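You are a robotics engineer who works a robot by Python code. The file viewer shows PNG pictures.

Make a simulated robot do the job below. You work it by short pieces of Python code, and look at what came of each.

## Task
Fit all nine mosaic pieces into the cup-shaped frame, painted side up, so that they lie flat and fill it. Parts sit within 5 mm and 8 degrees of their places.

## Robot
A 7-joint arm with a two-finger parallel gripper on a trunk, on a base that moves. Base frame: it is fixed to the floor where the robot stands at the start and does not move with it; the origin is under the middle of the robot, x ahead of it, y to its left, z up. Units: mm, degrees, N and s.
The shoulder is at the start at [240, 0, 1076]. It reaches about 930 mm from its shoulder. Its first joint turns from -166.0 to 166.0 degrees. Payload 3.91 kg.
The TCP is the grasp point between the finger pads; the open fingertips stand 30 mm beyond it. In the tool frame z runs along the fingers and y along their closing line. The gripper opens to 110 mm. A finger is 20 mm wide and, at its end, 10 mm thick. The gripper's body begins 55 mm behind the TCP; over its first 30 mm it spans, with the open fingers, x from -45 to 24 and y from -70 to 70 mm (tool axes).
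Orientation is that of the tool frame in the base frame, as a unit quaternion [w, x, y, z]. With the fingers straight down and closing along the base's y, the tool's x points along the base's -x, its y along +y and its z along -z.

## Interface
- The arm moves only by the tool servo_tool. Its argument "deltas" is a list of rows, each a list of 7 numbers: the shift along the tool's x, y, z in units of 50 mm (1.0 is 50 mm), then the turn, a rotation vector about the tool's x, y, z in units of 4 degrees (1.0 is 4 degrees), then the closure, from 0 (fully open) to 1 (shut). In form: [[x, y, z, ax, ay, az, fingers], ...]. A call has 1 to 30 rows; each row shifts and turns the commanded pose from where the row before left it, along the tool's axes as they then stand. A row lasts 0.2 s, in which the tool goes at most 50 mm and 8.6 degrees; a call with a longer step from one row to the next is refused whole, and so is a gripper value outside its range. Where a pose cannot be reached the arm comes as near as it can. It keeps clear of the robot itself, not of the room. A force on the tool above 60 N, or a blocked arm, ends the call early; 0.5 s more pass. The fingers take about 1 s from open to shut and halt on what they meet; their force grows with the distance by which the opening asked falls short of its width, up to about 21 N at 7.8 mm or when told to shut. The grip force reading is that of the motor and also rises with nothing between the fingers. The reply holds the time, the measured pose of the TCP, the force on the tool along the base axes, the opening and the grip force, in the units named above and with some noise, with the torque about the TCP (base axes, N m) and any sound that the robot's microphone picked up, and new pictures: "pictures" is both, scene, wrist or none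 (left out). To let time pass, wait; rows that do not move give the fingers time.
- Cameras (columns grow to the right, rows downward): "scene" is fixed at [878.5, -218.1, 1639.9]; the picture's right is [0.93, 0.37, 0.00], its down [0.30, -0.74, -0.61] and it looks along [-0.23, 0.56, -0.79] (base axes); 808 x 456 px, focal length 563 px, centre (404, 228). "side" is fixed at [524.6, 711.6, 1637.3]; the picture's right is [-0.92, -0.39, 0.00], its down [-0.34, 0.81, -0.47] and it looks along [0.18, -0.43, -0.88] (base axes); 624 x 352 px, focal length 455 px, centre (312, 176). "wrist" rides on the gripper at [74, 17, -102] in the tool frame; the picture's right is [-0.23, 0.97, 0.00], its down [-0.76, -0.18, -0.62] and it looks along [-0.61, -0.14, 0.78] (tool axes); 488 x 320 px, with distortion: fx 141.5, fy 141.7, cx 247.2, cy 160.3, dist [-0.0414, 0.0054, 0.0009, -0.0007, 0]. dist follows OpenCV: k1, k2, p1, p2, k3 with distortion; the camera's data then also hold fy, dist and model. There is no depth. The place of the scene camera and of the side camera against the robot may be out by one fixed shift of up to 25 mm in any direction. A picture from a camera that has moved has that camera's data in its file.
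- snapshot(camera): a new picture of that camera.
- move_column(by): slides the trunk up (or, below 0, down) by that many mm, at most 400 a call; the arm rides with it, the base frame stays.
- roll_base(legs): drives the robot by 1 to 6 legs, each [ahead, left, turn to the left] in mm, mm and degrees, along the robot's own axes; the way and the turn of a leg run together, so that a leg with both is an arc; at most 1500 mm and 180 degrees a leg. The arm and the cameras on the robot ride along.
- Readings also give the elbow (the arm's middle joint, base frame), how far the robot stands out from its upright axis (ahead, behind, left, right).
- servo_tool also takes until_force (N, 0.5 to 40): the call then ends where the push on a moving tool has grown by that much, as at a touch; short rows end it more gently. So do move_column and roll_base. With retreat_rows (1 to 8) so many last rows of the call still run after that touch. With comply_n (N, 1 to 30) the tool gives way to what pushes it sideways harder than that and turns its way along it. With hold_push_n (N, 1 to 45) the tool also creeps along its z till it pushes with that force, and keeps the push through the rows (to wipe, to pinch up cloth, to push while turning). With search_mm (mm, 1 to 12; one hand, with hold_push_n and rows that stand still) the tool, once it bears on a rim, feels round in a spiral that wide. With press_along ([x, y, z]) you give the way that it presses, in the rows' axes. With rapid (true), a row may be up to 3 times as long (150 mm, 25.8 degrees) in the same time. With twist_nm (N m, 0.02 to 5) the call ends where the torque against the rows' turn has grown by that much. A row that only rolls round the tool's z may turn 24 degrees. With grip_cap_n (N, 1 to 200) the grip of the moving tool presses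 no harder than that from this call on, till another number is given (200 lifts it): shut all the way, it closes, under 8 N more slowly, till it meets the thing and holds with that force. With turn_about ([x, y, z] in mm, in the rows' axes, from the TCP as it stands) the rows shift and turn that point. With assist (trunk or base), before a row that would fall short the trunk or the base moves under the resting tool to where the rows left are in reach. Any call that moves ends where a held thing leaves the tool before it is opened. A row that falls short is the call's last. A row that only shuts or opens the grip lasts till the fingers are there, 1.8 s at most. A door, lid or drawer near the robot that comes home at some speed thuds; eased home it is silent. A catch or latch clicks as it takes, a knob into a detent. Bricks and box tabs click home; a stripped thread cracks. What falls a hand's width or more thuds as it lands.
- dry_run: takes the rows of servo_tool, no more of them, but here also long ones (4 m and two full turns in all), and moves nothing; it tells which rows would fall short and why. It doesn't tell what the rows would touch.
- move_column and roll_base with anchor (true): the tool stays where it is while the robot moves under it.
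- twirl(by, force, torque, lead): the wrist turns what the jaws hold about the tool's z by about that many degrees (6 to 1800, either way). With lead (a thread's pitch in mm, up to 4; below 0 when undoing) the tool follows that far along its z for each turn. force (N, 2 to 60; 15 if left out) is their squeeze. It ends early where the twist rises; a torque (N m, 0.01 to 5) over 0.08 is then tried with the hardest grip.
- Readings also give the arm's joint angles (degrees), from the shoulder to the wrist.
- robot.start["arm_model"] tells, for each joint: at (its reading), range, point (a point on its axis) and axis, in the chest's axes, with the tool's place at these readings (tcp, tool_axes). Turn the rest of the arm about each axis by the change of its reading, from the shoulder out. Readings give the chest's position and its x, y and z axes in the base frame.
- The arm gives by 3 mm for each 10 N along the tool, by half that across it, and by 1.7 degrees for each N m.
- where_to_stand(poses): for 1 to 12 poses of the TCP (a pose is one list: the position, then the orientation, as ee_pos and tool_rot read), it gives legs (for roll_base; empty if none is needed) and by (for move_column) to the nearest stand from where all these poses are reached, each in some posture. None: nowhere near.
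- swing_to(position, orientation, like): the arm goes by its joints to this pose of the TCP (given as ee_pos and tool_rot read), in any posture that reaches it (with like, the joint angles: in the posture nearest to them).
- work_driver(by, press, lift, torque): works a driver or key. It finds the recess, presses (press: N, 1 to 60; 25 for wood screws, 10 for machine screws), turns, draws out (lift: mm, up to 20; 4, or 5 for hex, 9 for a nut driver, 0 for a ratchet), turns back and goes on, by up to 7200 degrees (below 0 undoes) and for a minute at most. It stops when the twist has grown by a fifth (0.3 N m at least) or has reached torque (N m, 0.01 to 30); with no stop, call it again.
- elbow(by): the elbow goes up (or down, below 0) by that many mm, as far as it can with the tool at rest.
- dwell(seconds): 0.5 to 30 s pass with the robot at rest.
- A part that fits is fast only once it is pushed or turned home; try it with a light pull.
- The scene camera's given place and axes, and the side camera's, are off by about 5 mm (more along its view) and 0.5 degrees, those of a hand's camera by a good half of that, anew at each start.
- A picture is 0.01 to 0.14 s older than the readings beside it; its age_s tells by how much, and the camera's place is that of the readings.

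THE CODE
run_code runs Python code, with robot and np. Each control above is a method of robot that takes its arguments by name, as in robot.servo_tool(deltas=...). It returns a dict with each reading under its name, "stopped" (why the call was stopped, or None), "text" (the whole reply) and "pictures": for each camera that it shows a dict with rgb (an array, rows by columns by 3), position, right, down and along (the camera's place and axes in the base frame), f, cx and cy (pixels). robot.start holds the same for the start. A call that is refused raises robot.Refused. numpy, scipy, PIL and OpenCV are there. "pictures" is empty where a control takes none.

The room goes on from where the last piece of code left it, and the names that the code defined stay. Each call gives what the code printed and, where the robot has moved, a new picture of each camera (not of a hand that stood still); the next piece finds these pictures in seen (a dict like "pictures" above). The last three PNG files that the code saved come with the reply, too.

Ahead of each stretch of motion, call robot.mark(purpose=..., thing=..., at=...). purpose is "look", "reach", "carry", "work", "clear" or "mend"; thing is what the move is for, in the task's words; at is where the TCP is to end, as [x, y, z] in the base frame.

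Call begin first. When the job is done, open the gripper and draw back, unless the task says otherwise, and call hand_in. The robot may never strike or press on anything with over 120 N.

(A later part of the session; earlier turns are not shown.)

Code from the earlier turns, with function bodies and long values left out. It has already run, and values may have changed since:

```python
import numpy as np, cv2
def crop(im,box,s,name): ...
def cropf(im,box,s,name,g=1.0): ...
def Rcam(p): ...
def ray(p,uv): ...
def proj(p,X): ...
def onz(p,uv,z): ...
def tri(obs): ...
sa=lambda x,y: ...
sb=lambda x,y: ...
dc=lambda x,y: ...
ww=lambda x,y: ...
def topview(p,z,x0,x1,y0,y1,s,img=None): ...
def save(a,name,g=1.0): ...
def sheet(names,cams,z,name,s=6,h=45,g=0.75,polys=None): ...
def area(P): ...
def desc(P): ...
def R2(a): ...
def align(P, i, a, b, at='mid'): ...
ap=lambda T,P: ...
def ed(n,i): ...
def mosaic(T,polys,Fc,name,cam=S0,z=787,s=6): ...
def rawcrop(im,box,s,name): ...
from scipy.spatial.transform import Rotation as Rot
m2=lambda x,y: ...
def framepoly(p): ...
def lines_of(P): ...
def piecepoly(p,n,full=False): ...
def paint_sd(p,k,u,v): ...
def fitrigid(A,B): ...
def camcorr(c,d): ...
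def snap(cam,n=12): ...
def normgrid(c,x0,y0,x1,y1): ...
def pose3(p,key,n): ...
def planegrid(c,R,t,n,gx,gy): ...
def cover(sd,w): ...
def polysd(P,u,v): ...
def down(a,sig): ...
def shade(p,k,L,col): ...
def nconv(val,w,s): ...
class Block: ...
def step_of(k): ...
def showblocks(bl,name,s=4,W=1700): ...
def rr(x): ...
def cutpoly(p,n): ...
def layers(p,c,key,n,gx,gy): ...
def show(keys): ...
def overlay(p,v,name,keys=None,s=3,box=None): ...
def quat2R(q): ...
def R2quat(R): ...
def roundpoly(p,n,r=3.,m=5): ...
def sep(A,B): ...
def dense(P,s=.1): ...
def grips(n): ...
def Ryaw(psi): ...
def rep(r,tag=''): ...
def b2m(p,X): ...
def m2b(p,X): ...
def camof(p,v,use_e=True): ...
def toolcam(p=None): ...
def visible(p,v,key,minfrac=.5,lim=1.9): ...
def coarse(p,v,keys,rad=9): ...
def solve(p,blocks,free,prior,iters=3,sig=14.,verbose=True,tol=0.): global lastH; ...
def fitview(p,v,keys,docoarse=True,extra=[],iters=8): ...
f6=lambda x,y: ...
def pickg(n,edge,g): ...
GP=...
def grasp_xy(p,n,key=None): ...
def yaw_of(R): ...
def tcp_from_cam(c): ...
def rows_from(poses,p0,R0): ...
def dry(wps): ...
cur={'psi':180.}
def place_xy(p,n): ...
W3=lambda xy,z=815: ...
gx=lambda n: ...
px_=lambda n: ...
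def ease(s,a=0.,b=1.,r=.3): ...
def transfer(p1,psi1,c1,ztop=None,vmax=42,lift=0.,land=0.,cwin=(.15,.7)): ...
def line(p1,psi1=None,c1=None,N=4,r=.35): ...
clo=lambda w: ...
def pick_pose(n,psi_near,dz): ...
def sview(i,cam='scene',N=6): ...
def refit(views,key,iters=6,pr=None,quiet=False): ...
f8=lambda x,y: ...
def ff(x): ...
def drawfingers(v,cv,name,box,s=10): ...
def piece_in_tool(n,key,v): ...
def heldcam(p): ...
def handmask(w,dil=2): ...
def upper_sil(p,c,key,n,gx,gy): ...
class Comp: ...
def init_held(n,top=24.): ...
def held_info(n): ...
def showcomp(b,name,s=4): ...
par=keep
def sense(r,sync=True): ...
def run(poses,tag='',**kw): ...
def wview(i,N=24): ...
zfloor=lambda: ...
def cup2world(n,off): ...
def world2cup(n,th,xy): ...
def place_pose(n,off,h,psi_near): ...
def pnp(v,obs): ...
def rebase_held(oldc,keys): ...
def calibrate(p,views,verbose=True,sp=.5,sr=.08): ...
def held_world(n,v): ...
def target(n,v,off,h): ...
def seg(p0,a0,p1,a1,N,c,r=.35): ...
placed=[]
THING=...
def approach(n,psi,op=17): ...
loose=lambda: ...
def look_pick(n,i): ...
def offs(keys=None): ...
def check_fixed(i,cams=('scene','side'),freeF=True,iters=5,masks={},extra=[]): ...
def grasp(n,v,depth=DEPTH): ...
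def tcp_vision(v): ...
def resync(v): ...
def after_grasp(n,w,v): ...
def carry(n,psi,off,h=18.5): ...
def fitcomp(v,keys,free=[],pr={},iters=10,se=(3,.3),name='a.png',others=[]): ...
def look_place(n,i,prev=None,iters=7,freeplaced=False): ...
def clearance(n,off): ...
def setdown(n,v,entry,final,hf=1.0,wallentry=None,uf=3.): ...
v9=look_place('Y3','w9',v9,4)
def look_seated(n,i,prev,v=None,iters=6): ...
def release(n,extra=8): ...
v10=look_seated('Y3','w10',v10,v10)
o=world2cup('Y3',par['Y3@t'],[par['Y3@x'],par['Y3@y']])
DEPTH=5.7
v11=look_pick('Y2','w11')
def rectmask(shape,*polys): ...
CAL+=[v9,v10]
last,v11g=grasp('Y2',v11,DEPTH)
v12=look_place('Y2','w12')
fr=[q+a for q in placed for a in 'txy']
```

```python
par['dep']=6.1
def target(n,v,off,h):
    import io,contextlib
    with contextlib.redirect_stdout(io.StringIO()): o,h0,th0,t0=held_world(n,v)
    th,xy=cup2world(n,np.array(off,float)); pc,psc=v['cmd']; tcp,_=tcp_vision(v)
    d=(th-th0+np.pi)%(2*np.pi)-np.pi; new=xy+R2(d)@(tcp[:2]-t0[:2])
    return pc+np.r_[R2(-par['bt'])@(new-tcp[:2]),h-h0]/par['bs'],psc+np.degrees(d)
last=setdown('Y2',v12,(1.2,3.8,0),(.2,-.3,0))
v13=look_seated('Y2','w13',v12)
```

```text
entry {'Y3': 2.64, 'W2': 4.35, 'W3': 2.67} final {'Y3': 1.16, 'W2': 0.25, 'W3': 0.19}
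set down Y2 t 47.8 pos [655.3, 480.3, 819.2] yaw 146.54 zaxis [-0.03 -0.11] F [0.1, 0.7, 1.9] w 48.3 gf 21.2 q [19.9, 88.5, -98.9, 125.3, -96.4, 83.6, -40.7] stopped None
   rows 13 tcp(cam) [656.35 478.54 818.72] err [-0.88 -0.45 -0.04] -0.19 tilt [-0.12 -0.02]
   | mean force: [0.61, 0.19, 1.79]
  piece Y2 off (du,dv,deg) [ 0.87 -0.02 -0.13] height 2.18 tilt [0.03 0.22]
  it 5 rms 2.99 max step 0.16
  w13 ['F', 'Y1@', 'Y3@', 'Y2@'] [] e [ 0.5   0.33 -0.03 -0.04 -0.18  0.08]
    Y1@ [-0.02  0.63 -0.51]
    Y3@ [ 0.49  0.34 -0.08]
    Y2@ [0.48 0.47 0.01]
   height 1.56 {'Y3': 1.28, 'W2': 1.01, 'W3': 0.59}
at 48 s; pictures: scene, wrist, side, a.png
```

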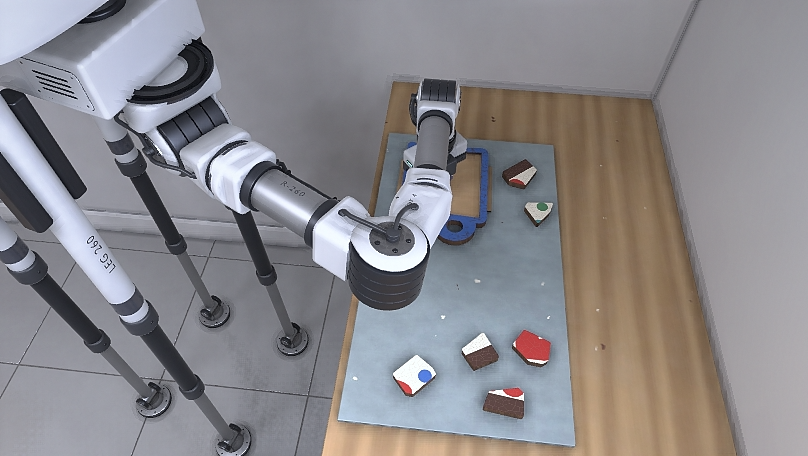

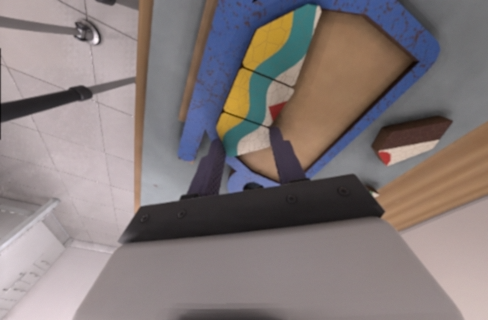

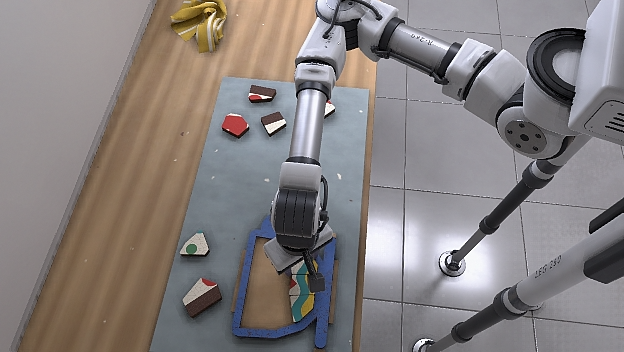

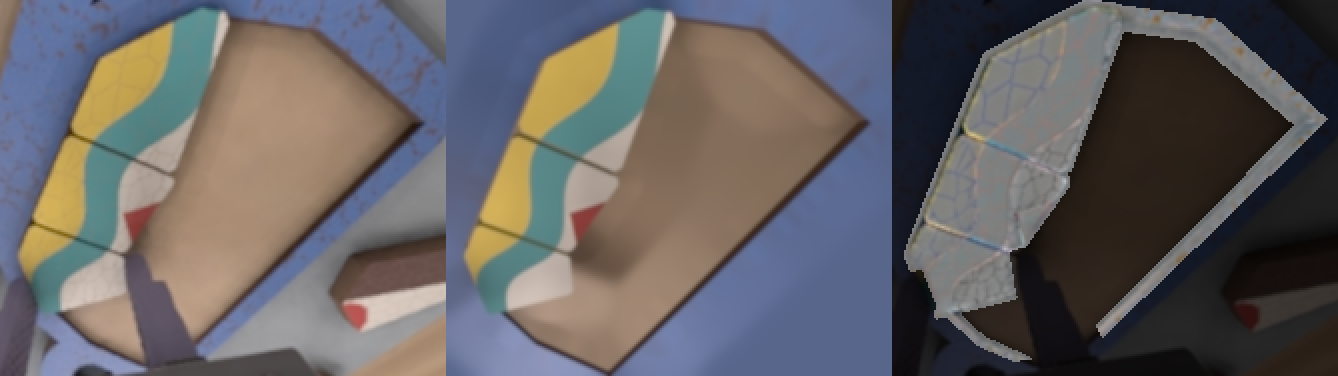

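```python
resync(v13); last=release('Y2')
last=approach('G',69)
v14=look_pick('G','w14')
```

```text
resync [-0.22  0.15  0.6 ] -0.11
release Y2 t 48.6 pos [655.2, 480.2, 819.2] yaw 146.54 zaxis [-0.03 -0.11] F [0.3, 0.2, 0.3] w 57.5 gf 0.0 q [19.9, 88.5, -98.9, 125.3, -96.4, 83.6, -40.7] stopped None
   rows 1 tcp(cam) [656.34 478.5  818.63] err [-0.67 -0.63 -0.73] -0.08 tilt [-0.13 -0.04]
   | mean force: [0.16, 0.12, 0.22]
approach G t 51.9 pos [853.5, 524.5, 821.2] yaw 68.56 zaxis [-0.03 -0.16] F [-0.8, -0.6, -0.2] w 61.3 gf 0.0 q [9.9, 87.2, -95.6, 85.1, -92.4, 84.4, 6.6] stopped None
   rows 16 tcp(cam) [855.76 525.72 822.18] err [-0.26  1.58 -0.92] 0.13 tilt [ 0.02 -0.26]
  it 5 rms 3.53 max step 0.22
w14 ['A', 'G'] e [-1.84 -0.46  1.29 -0.2  -0.36  0.02] sd [0.09 0.16 0.08 0.05 0.04 0.02]
  in tool (array([ 0.02,  1.28, 39.32]), np.float64(0.15))
at 52 s; pictures: scene, wrist, side, a.png
```

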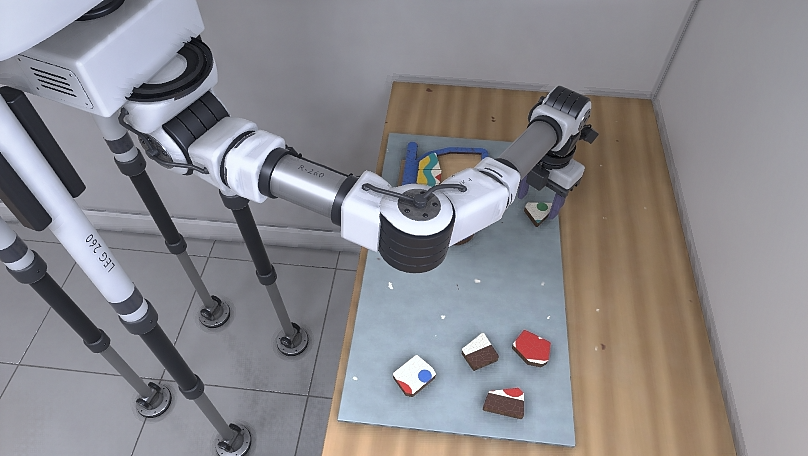

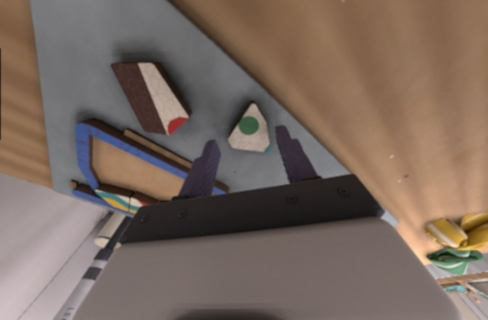

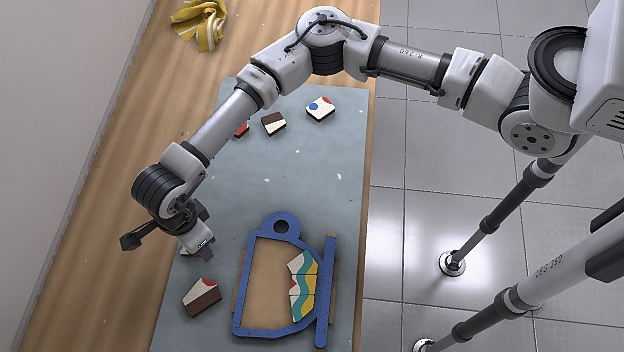

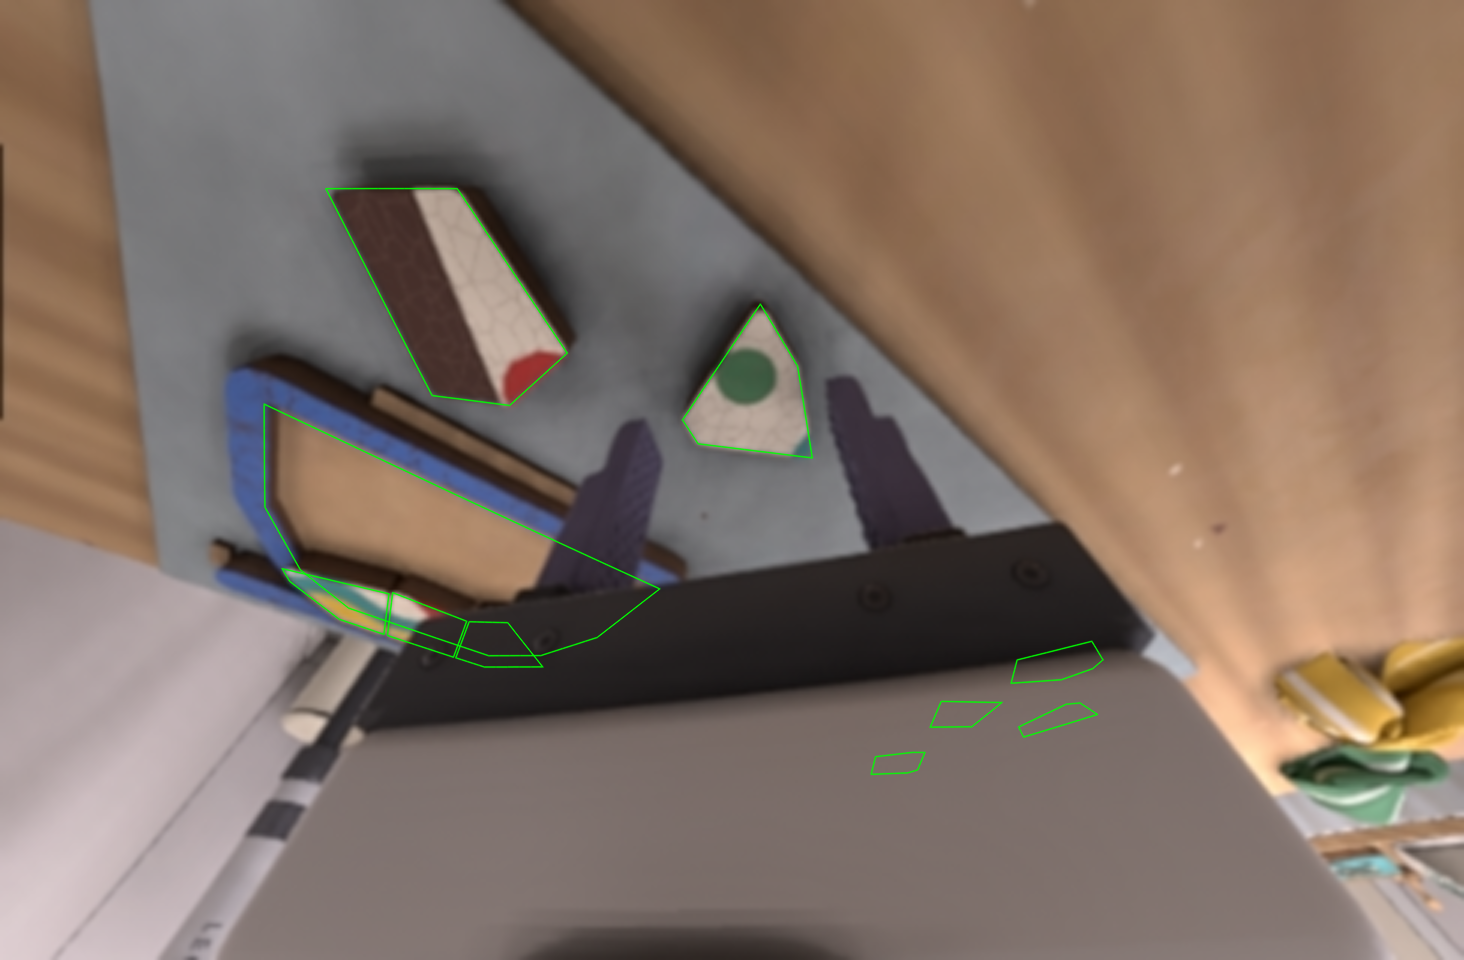

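```python
check_fixed(14,masks={'scene':rectmask((456,808),[(380,181),(440,181),(478,158),(520,138),(560,260),(380,260)])},freeF=False,extra=['dep'],iters=7); show(['dep'])
last,v14g=grasp('G',v14,DEPTH+.3); assert abs(cur['w']-GP['G']['w']+.9)<1
after_grasp('G',v14g,v14)
last=carry('G',-7,(-2,4.5,0))
v15=look_place('G','w15')
```

```text
it 5 rms 6.15 max step 0.03
   frame moved [0. 0. 0.]
    Y1@ [ 0.08  0.16 -0.45]
    Y3@ [ 0.31  0.07 -0.04]
    Y2@ [0.69 0.16 0.35]
dep=5.23
grasp G t 54.1 pos [856.6, 524.5, 807.2] yaw 68.56 zaxis [ 0.03 -0.25] F [0.4, 0.3, -0.4] w 44.5 gf 20.4 q [9.8, 86.2, -96.6, 84.4, -93.3, 83.4, 6.3] stopped None
   rows 6 tcp(cam) [856.58 524.14 808.76] err [-0.89  0.75  0.97] 0.36 tilt [-0.01 -0.22]
   | mean force: [-0.11, -0.38, 0.1]
  it 4 rms 2.47 max step 0.01
  held G grip point [ 0.4   0.21 24.  ] skew 0.01 tilt [0. 0.]
  width 44.5 expected 44.7
  it 5 rms 3.1 max step 0.29
   ['A'] [-1.   -0.12 -1.07 -0.26 -0.4  -0.03]
  it 0 rms 2.44 max step 0.01
  held G grip point [ 0.4   0.21 24.  ] skew 0.01 tilt [0. 0.]
  resync [-1.02  0.5   0.35] 0.33
carry G t 57.2 pos [689.3, 475.5, 834.8] yaw -7.11 zaxis [ 0.2  -0.47] F [-0.2, 0.0, 0.4] w 44.5 gf 21.4 q [21.2, 88.7, -96.1, 121.2, -94.4, 85.9, 107.2] stopped None
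   rows 15 tcp(cam) [690.18 476.82 834.18] err [-0.85  1.57 -1.63] -0.09 tilt [ 0.09 -0.27]
  it 5 rms 3.45 max step 0.03
  w15 ['F', 'G#', 'Y1@', 'Y3@', 'Y2@'] [] e [ 0.19 -0.7   0.87  0.14 -0.05  0.07]
  held G grip point [ 0.46  0.16 24.  ] skew 0.05 tilt [0. 0.]
  piece G off (du,dv,deg) [-2.86  4.63  0.03] height 18.22 tilt [-0.14  0.13]
at 57 s; pictures: scene, wrist, side, b.png, c.png, a.png
```

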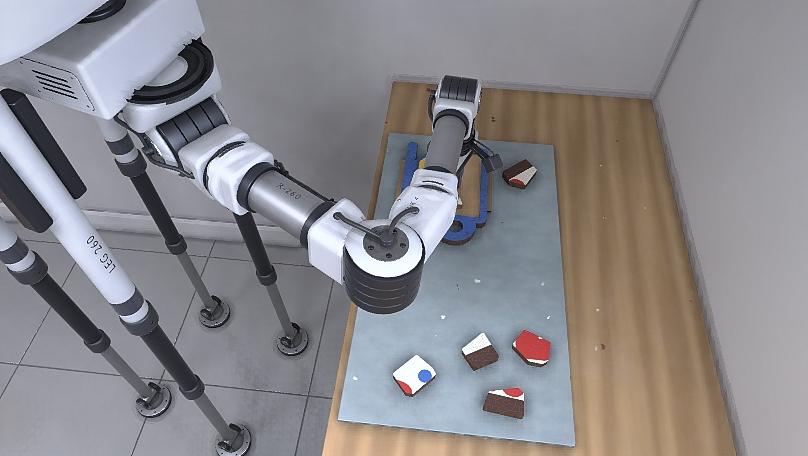

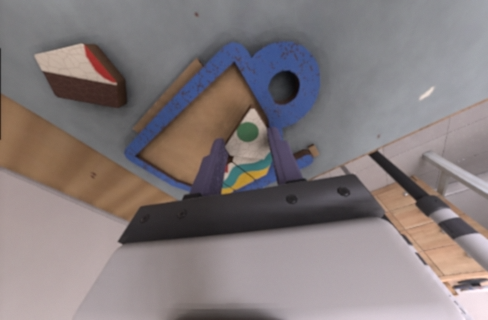

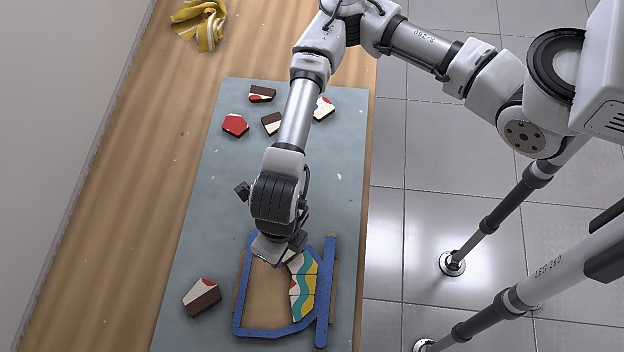

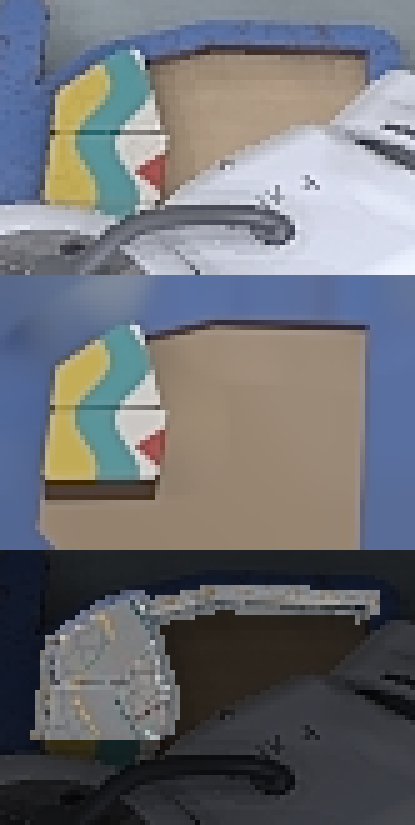

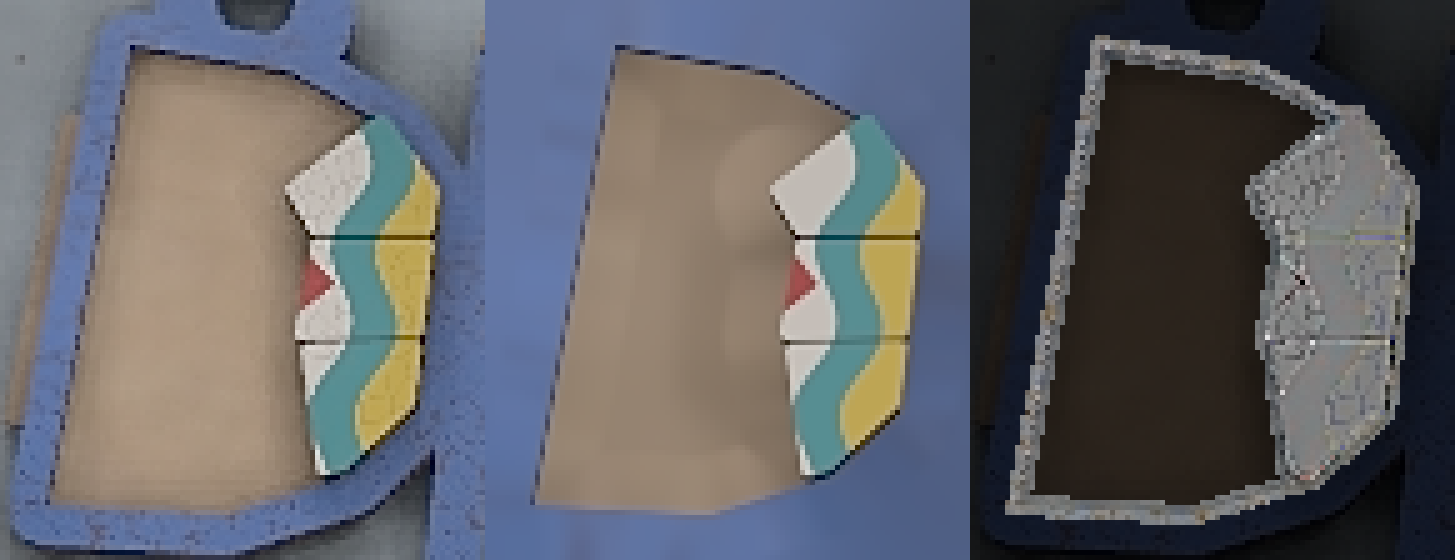

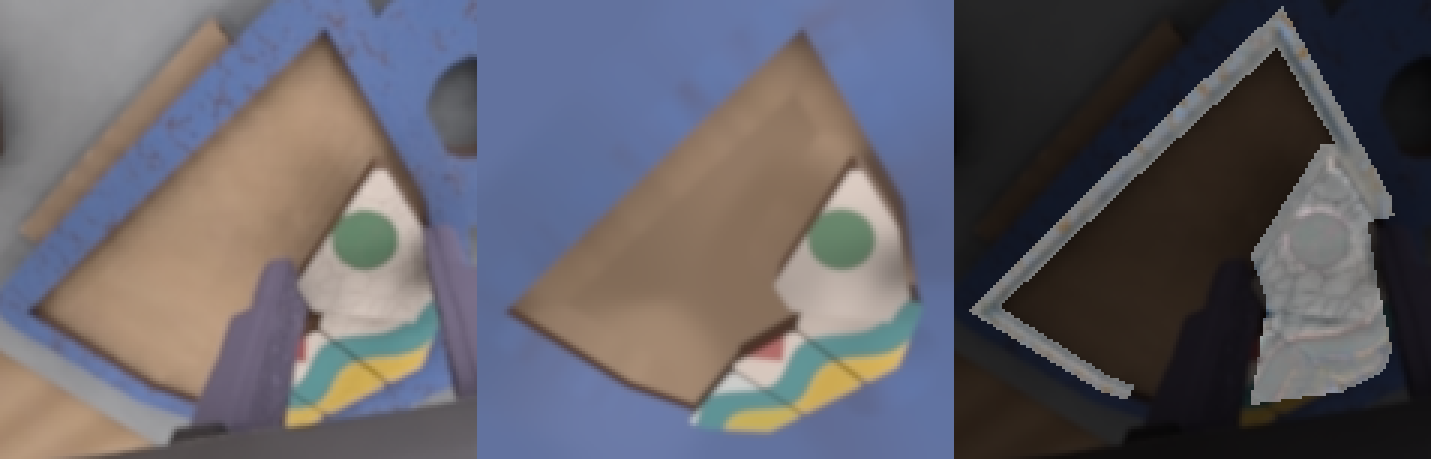

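```python
last=setdown('G',v15,(-2,4.2,0),(0.0,-.8,0),hf=.6)
v16=look_seated('G','w16',v15)
```

```text
entry {'Y2': 2.15, 'W4': 4.04, 'W5': 2.8} final {'Y2': 0.01, 'W4': 0.23, 'W5': 0.5}
set down G t 60.0 pos [685.3, 472.3, 817.4] yaw -6.99 zaxis [ 0.09 -0.35] F [0.0, 0.0, 0.3] w 44.5 gf 21.3 q [21.8, 87.6, -98.3, 121.9, -96.6, 84.6, 107.6] stopped None
   rows 13 tcp(cam) [685.02 472.26 817.12] err [-1.6   1.24 -1.15] 0.02 tilt [ 0.19 -0.35]
   | mean force: [0.23, 0.27, -0.04]
  piece G off (du,dv,deg) [ 0.17 -1.57  0.11] height 1.09 tilt [-0.24  0.22]
  it 5 rms 3.4 max step 0.07
  w16 ['F', 'Y3@', 'Y2@', 'G@'] [] e [ 0.88 -0.05  0.41  0.05  0.    0.06]
    Y1@ [ 0.08  0.16 -0.45]
    Y3@ [-0.01 -0.28  0.08]
    Y2@ [ 0.23 -0.5   0.35]
    G@ [ 0.02 -0.55 -0.03]
   height 1.49 {'Y2': 0.98, 'W4': 0.31, 'W5': 0.48}
at 60 s; pictures: scene, wrist, side, a.png
```

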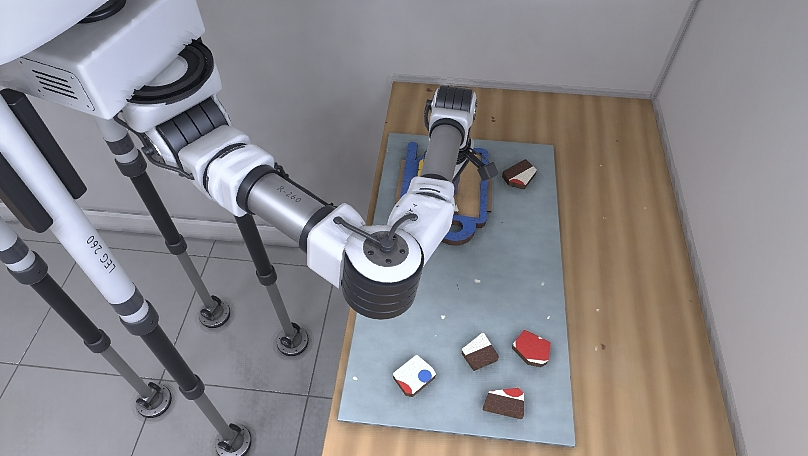

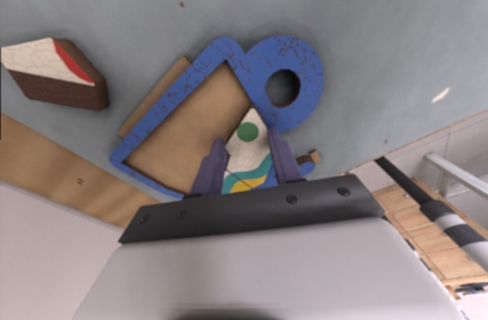

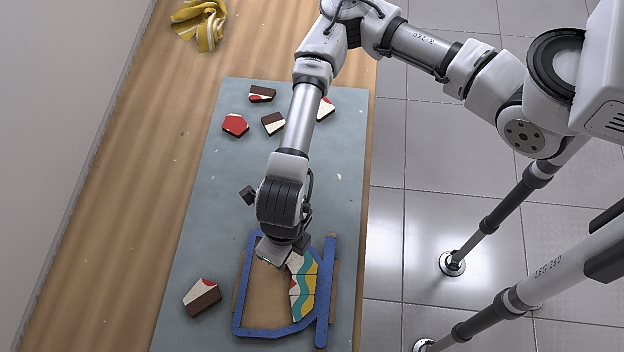

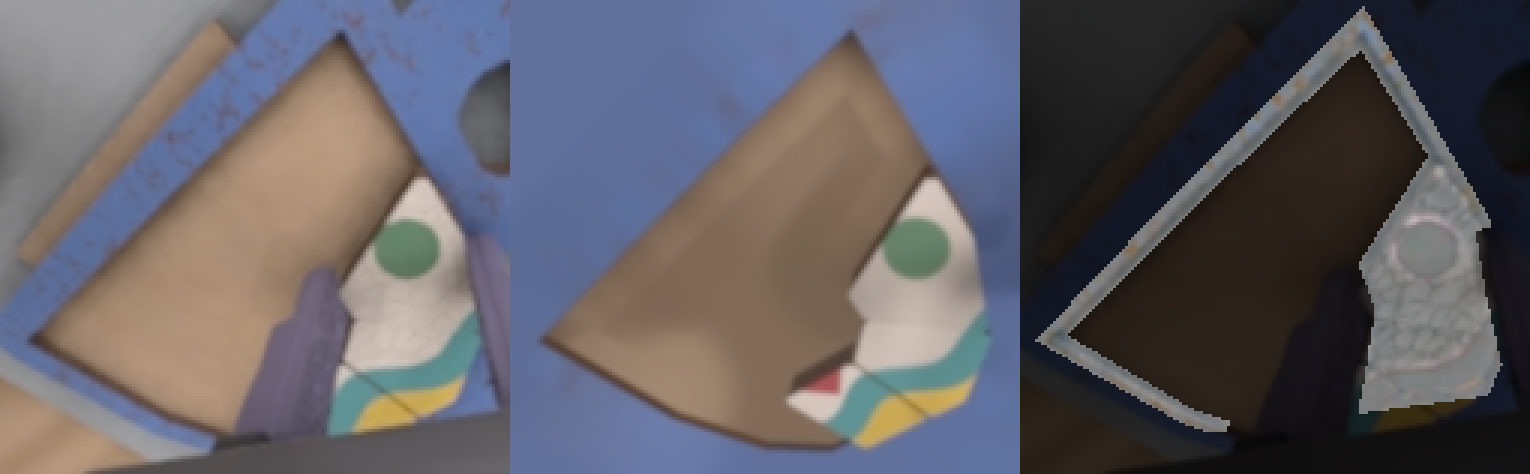

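```python
def transfer(p1,psi1,c1,ztop=None,vmax=42,lift=0.,land=0.,cwin=(.15,.7)):
    p0,a0,c0=cur['p'].copy(),cur['psi'],cur['c']; p1=np.array(p1,float); ra=.15 if abs(psi1-a0)<150 else .07
    for N in range(5,31):
        s=np.arange(N+1)/N; la=lift/N; lb=1-land/N
        if lb-la<.25: continue
        u=ease(s,la,lb); ua=ease(s,la,lb,ra); xy=p0[:2]+u[:,None]*(p1[:2]-p0[:2])
        if ztop is None: z=p0[2]+ease(s,r=.4)*(p1[2]-p0[2])
        else: z=p0[2]+ease(s,0,min(.5,la+3./N),.5)*(ztop-p0[2])+ease(s,max(.5,lb-3.5/N),1,.5)*(p1[2]-ztop)
        P=np.c_[xy,z]; a=a0+ua*(psi1-a0); c=c0+ease(s,max(cwin[0],la),cwin[1])*(c1-c0)
        if np.linalg.norm(np.diff(P,axis=0),axis=1).max()<=vmax and abs(np.diff(a)).max()<=8.4: break
    else: raise ValueError('path too long')
    return [(P[i],a[i],c[i]) for i in range(1,N+1)]
resync(v16); last=release('G')
last=approach('A',182)
v17=look_pick('A','w17')
```

```text
resync [-0.43  1.08 -0.24] 0.08
release G t 60.8 pos [685.3, 472.3, 817.4] yaw -6.99 zaxis [ 0.09 -0.35] F [0.1, -0.6, 0.1] w 53.5 gf 0.1 q [21.8, 87.6, -98.3, 121.9, -96.6, 84.6, 107.6] stopped None
   rows 1 tcp(cam) [685.02 472.26 817.12] err [-1.18  0.17 -0.9 ] -0.06 tilt [ 0.19 -0.35]
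   | mean force: [0.21, -0.18, -0.15]
approach A t 66.7 pos [801.9, 612.2, 822.9] yaw -178.17 zaxis [ 0.23 -0.34] F [0.2, 0.4, 0.2] w 88.3 gf 0.0 q [-1.3, 86.5, -94.9, 82.3, -93.1, 84.9, -98.1] stopped None
   rows 29 tcp(cam) [805.36 610.37 823.34] err [ 3.11 -1.12  0.24] -0.18 tilt [ 0.19 -0.33]
  it 5 rms 6.38 max step 0.04
w17 ['B2', 'A', 'R'] e [-2.72 -1.03 -1.19  0.2  -0.45  0.07] sd [0.09 0.05 0.13 0.01 0.03 0.01]
  in tool (array([ 1.58,  1.86, 38.59]), np.float64(-0.11))
at 67 s; pictures: scene, wrist, side, a.png
```

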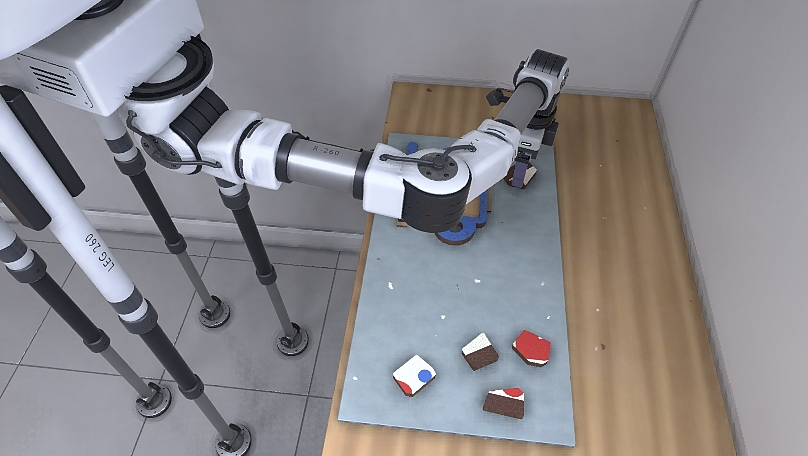

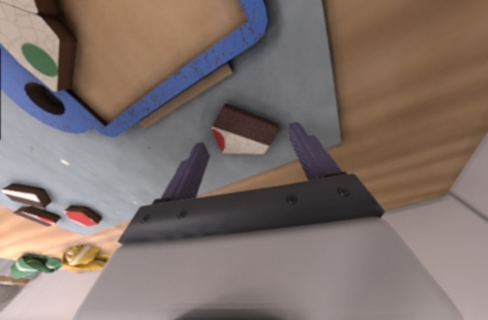

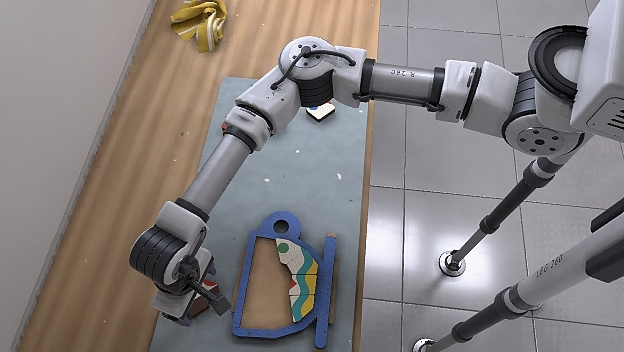

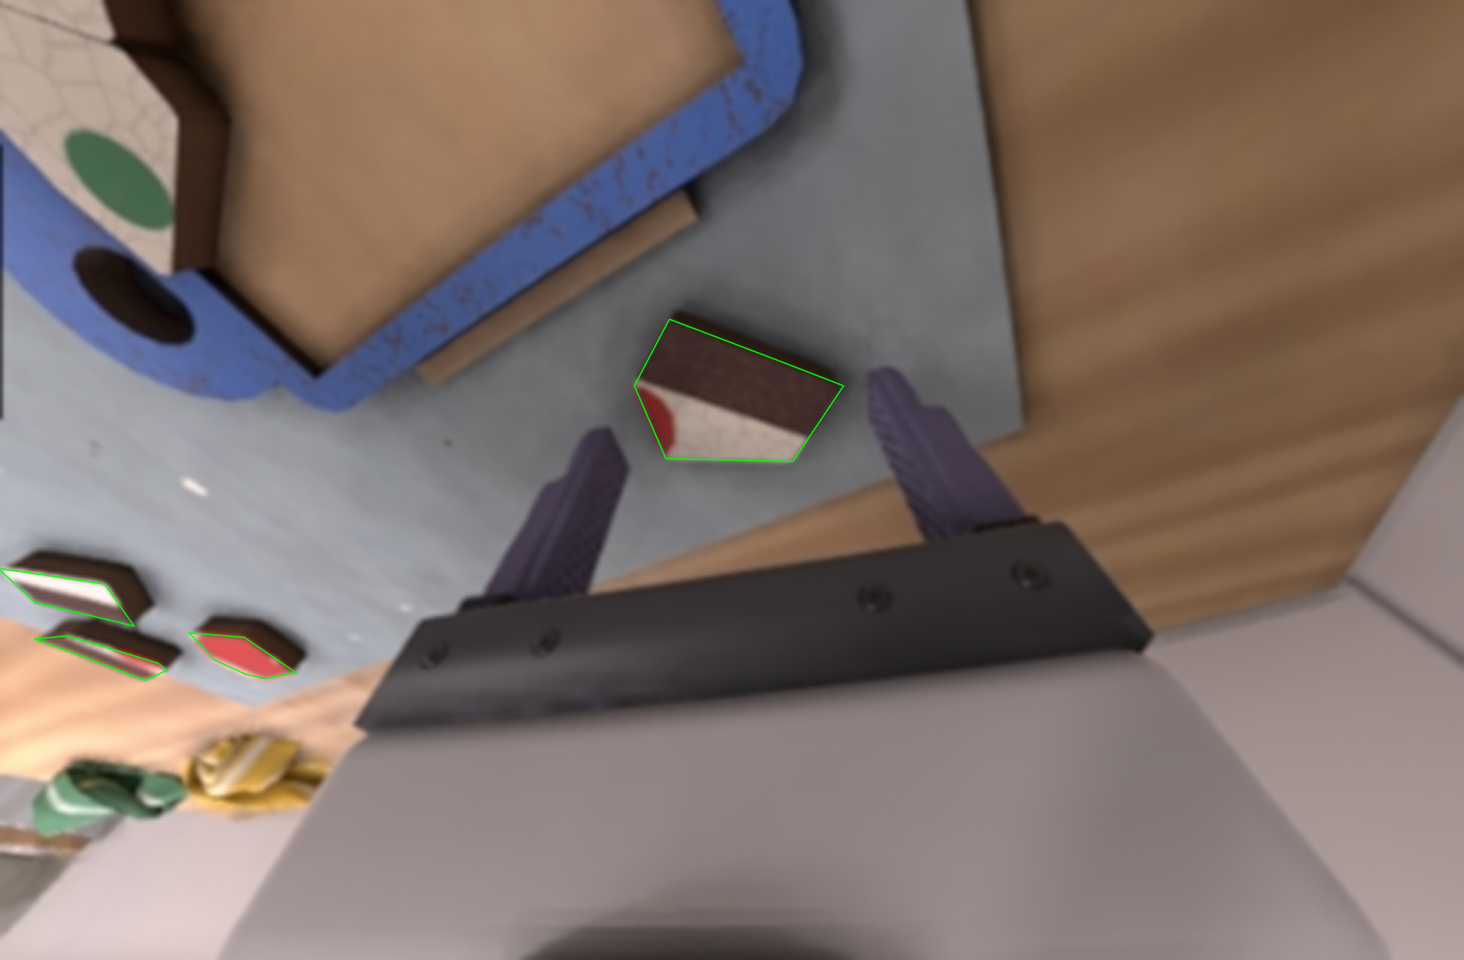

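```python
check_fixed(17,cams=('side',),freeF=False)
def level():
    d=Rot.from_euler('z',cur['psi']-cur['psim'],degrees=True).as_matrix(); cur['R']=d@cur['Rm']
level()
last,v17g=grasp('A',v17,DEPTH+.3); assert abs(cur['w']-GP['A']['w']+.9)<1.2
def after_grasp(n,w,v,useframe=False):
    ek=[f"{w['id']}e{i}" for i in range(6)]; par.update({ek[i]:par[f"{v['id']}e{i}"] for i in range(6)})
    keys=[k for k in loose() if k!=n and visible(par,w,k,.6,1.5)]
    bl=[Block(par,w,k,mar=7) for k in keys]+([Comp(par,w,['F']+placed)] if useframe else [])
    if bl: solve(par,bl,ek,{k:(par[k],.7 if i<3 else .05) for i,k in enumerate(ek)},6,verbose=1,tol=.03); print('  ',keys,np.round([par[k] for k in ek],2))
    t,M=tcp_vision(w); key=n+'#'; xy=M@[par[key+'x'],par[key+'y'],0]
    par[key+'z']=par['zm']+par['th']-t[2]-xy[2]
    b=Comp(par,w,[key]); solve(par,[b],[key+a for a in 'txy'],{},10,verbose=1,tol=.01); held_info(n); resync(w)
after_grasp('A',v17g,v17,True)
print(clearance('A',(-8,-2.2,0)),clearance('A',(.25,.3,0)))
last=carry('A',51,(-8,-2.2,0))
v18=look_place('A','w18')
```

```text
it 4 rms 5.81 max step 0.03
   frame moved [0. 0. 0.]
    Y1@ [ 0.2   0.06 -0.36]
    Y3@ [ 0.3   0.01 -0.06]
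    Y2@ [0.54 0.05 0.  ]
    G@ [ 0.07 -0.81  0.21]
grasp A t 68.7 pos [800.9, 612.6, 808.0] yaw -178.17 zaxis [-0.    0.11] F [-0.7, -0.4, -0.1] w 70.4 gf 21.3 q [-1.5, 85.3, -95.6, 81.9, -93.8, 83.6, -98.1] stopped None
   rows 6 tcp(cam) [801.51 611.35 807.8 ] err [ 0.47 -1.85 -0.69] -0.39 tilt [-0.05  0.18]
   | mean force: [0.14, 0.06, 0.08]
  it 3 rms 2.21 max step 0.01
  held A grip point [ 0.01  0.54 24.  ] skew 0.19 tilt [0. 0.]
  width 70.4 expected 70.9
  it 5 rms 4.85 max step 0.21
   [] [ 0.17 -0.11  0.25  0.12 -0.36  0.03]
  it 3 rms 1.99 max step 0.01
  held A grip point [-0.41  0.23 24.74] skew 0.21 tilt [0. 0.]
  resync [ 0.93 -1.62  0.47] -0.36
{'G': 2.64, 'W6': 2.75} {'G': 2.18, 'W5': 0.32, 'W6': 0.25}
carry A t 73.2 pos [725.8, 493.1, 835.9] yaw 50.82 zaxis [-0.26  0.01] F [0.3, -0.4, -0.1] w 70.4 gf 20.7 q [18.9, 89.0, -94.9, 113.6, -92.7, 85.9, 44.0] stopped None
   rows 22 tcp(cam) [727.47 493.28 834.91] err [ 1.52  0.64 -1.64] -0.05 tilt [-0.26  0.09]
  it 6 rms 3.71 max step 0.02
  w18 ['F', 'A#', 'Y1@', 'Y3@', 'Y2@', 'G@'] ['B1'] e [-2.18 -0.85  1.58  0.11 -0.22  0.09]
  held A grip point [-0.56  0.33 24.74] skew 0.25 tilt [0. 0.]
  piece A off (du,dv,deg) [-8.04 -2.14  0.07] height 18.60 tilt [ 0.04 -0.21]
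at 73 s; pictures: scene, wrist, side, b.png, a.png
```

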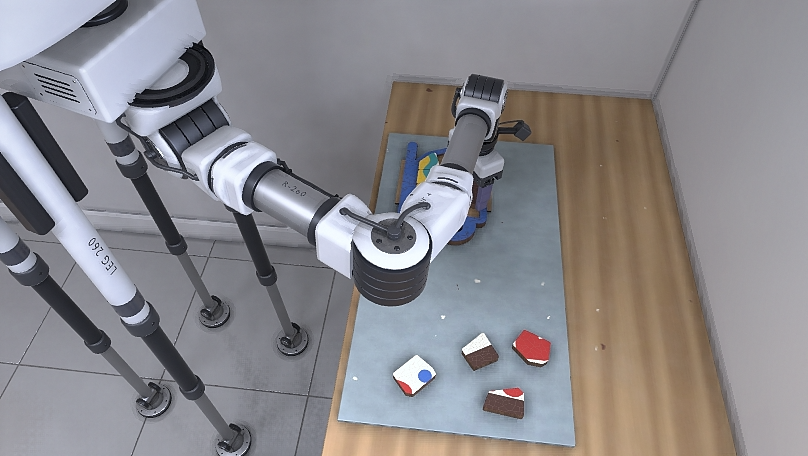

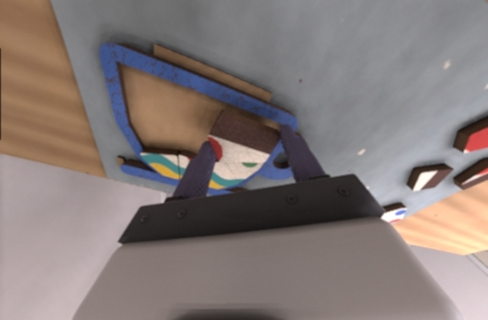

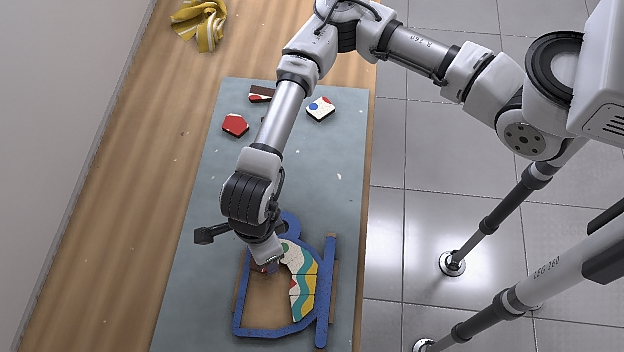

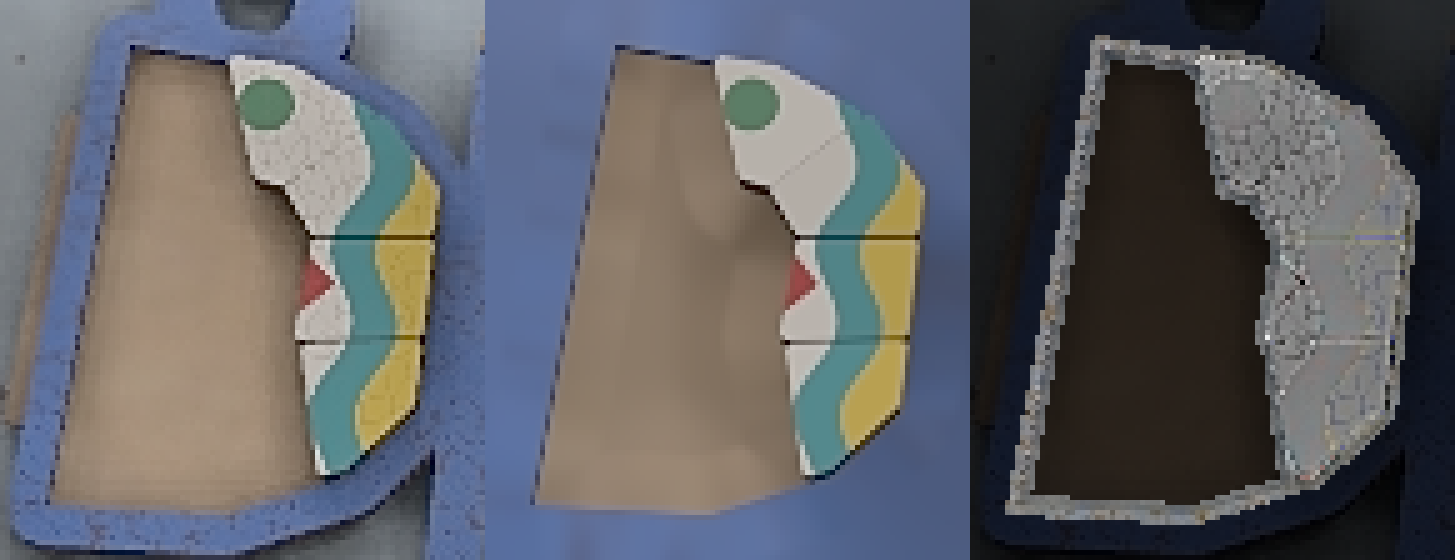

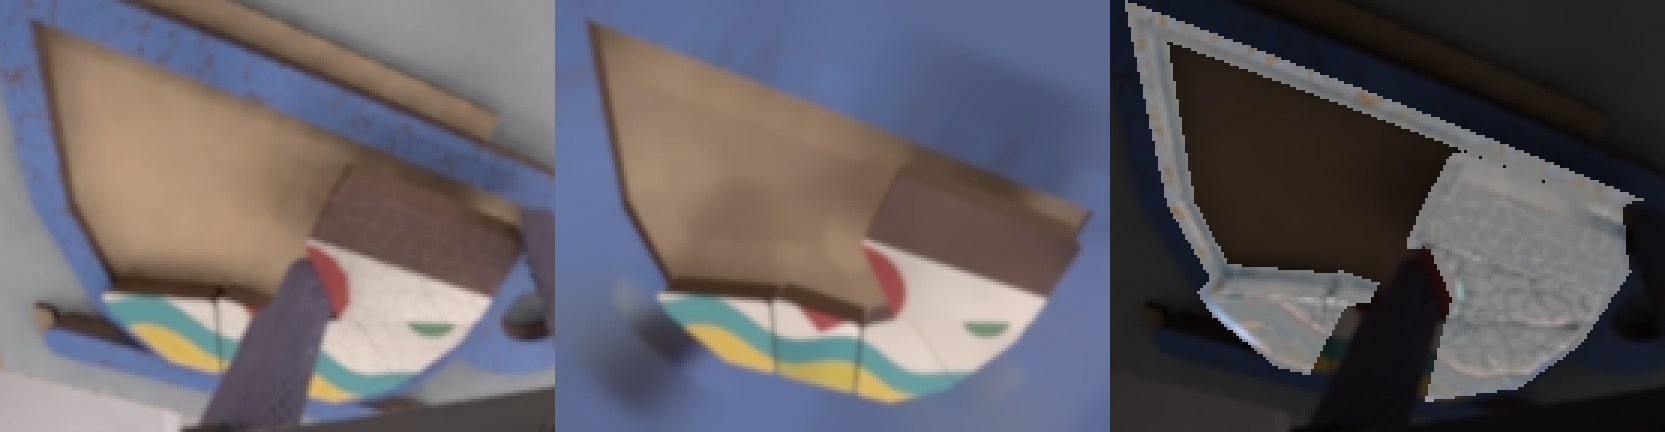

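```python
def setdown(n,v,entry,final,hf=.6,wallentry=None,uf=3.,slow=False):
    print('  entry',clearance(n,entry),'final',clearance(n,final))
    pa,aa=target(n,v,entry,16.); pe,ae=target(n,v,wallentry or entry,7.5); pf,af=target(n,v,final,hf); pb=pe-[0,0,4]
    robot.mark(purpose='carry',thing=THING[n],at=[float(x) for x in pf])
    p2=pa-[0,0,4]; m=max(4,int(np.linalg.norm(pf-pb)/1.5)+1)
    poses=seg(cur['p'],cur['psi'],pa,aa,2,1.,0); poses[0][0][:2]+=(pa-cur['p'])[:2]*.25
    poses+=seg(pa,aa,p2,aa,3 if slow else 2,1.,0)+seg(p2,aa,pe,ae,3 if wallentry else 1,1.,0)+seg(pe,ae,pb,ae,3 if slow else 2,1.,0)+[(pb+u*(pf-pb),ae+u*(af-ae),1.) for u in list(1-(1-np.arange(1,m+1)/m)**1.5)+[1,1]]
    return run(poses,'set down '+n,until_force=uf)
last=setdown('A',v18,(-8,-2.15,0),(.25,.3,0))
v19=look_seated('A','w19',v18)
```

```text
entry {'G': 2.69, 'W6': 2.7} final {'G': 2.18, 'W5': 0.32, 'W6': 0.25}
set down A t 76.6 pos [729.9, 486.7, 817.3] yaw 50.93 zaxis [-0.15  0.05] F [-1.2, 0.3, 0.1] w 70.4 gf 21.2 q [19.9, 87.9, -97.0, 113.5, -94.5, 84.4, 42.9] stopped None
   rows 16 tcp(cam) [730.25 485.63 816.81] err [-0.31  0.26 -1.82] 0.13 tilt [-0.15  0.07]
   | mean force: [0.55, 0.59, -0.29]
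  piece A off (du,dv,deg) [ 0.14 -1.53  0.18] height 0.40 tilt [-0.07 -0.19]
  it 5 rms 3.18 max step 0.14
  w19 ['F', 'Y1@', 'Y3@', 'Y2@', 'G@', 'A@'] [] e [-1.    0.83  0.06  0.02 -0.08 -0.02]
    Y1@ [-0.93  0.7  -0.32]
    Y3@ [-0.95  0.51 -0.55]
    Y2@ [ 0.13 -0.39  1.03]
    G@ [-1.08 -0.65  0.41]
    A@ [-1.31  0.18  0.03]
   height 0.02 {'G': 1.97, 'W5': 1.86, 'W6': 0.35}
at 77 s; pictures: scene, wrist, side, a.png
```

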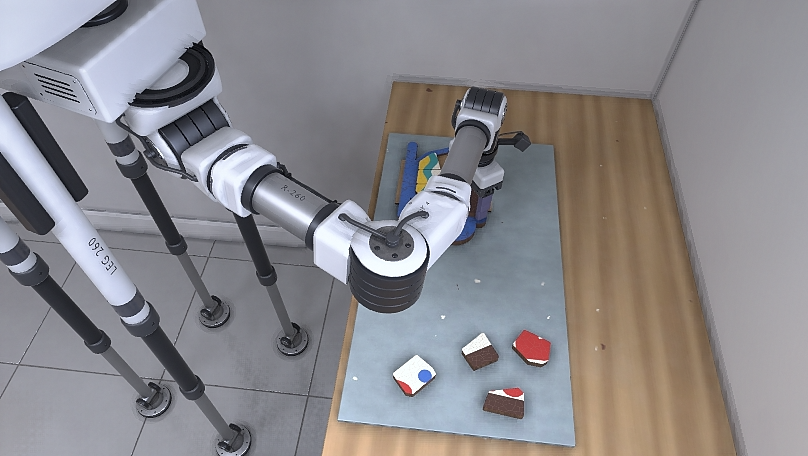

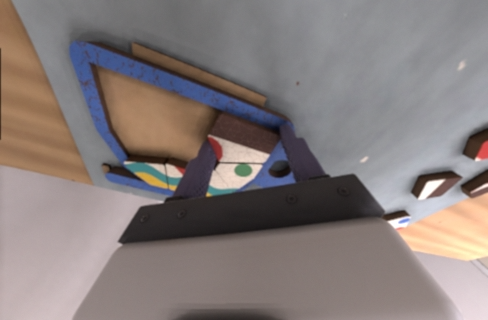

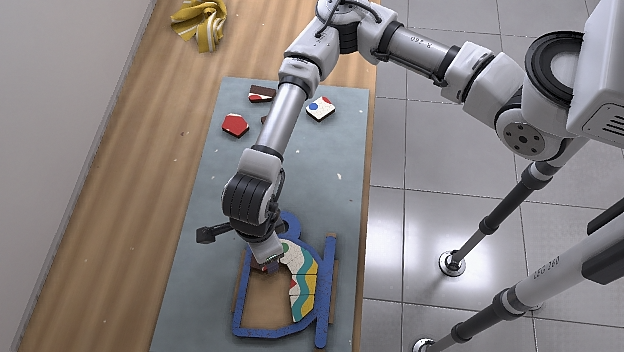

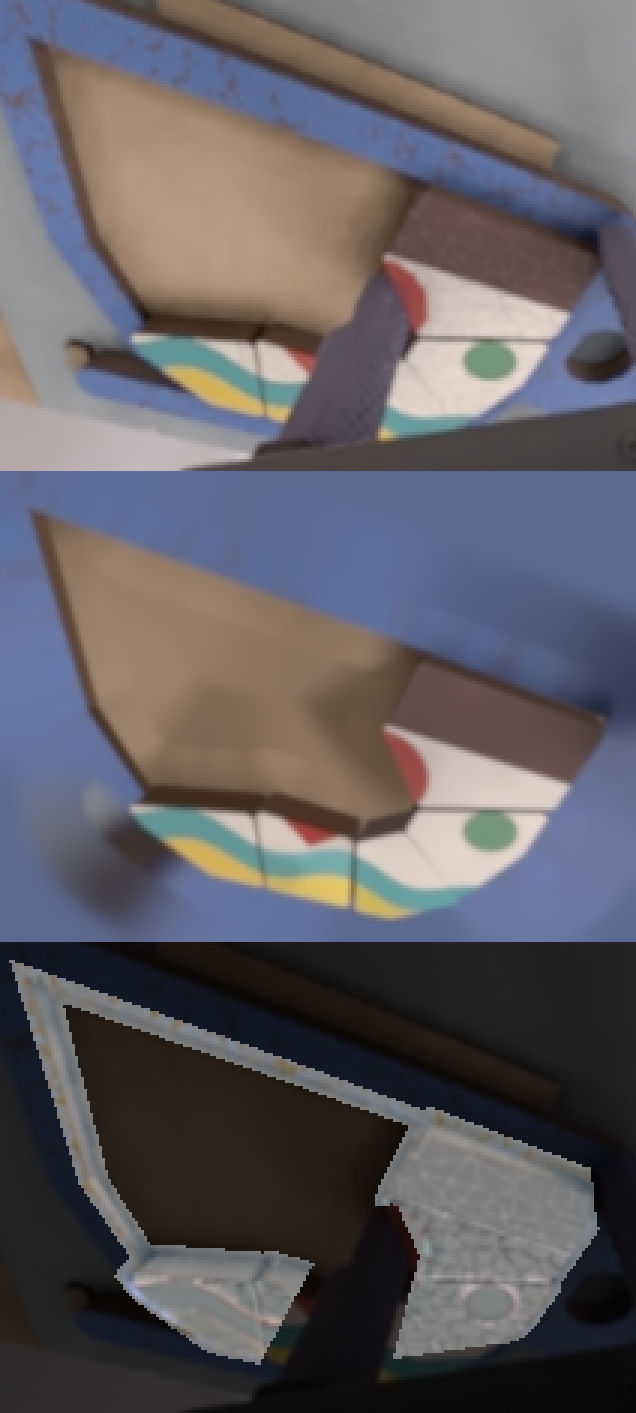

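```python
resync(v19); last=release('A')
last=approach('B1',-41)
v20=look_pick('B1','w20')
```

```text
resync [-0.89  1.36 -1.39] 0.11
release A t 77.4 pos [729.9, 486.7, 817.3] yaw 50.93 zaxis [-0.15  0.05] F [-0.6, 0.7, -0.9] w 79.4 gf 0.2 q [19.9, 87.9, -97.0, 113.4, -94.5, 84.4, 42.9] stopped None
   rows 1 tcp(cam) [730.25 485.63 816.81] err [ 0.58 -1.09 -0.43] 0.01 tilt [-0.15  0.07]
   | mean force: [-0.25, -0.14, -0.13]
approach B1 t 80.9 pos [839.9, 201.0, 821.3] yaw -40.75 zaxis [-0.14  0.29] F [0.8, -0.4, 0.5] w 65.6 gf 0.0 q [56.6, 87.5, -96.5, 109.0, -94.0, 84.6, 93.4] stopped None
   rows 17 tcp(cam) [841.16 199.68 822.62] err [ 1.2  -0.54 -0.48] -0.01 tilt [-0.29  0.26]
  it 5 rms 3.78 max step 0.12
w20 ['B1', 'B2', 'U', 'R'] e [ 0.51 -0.34 -0.38  0.32  0.27 -0.04] sd [0.06 0.06 0.03 0.03 0.02 0.01]
  in tool (array([-0.61,  0.68, 38.73]), np.float64(-0.05))
at 81 s; pictures: scene, wrist, side, a.png
```

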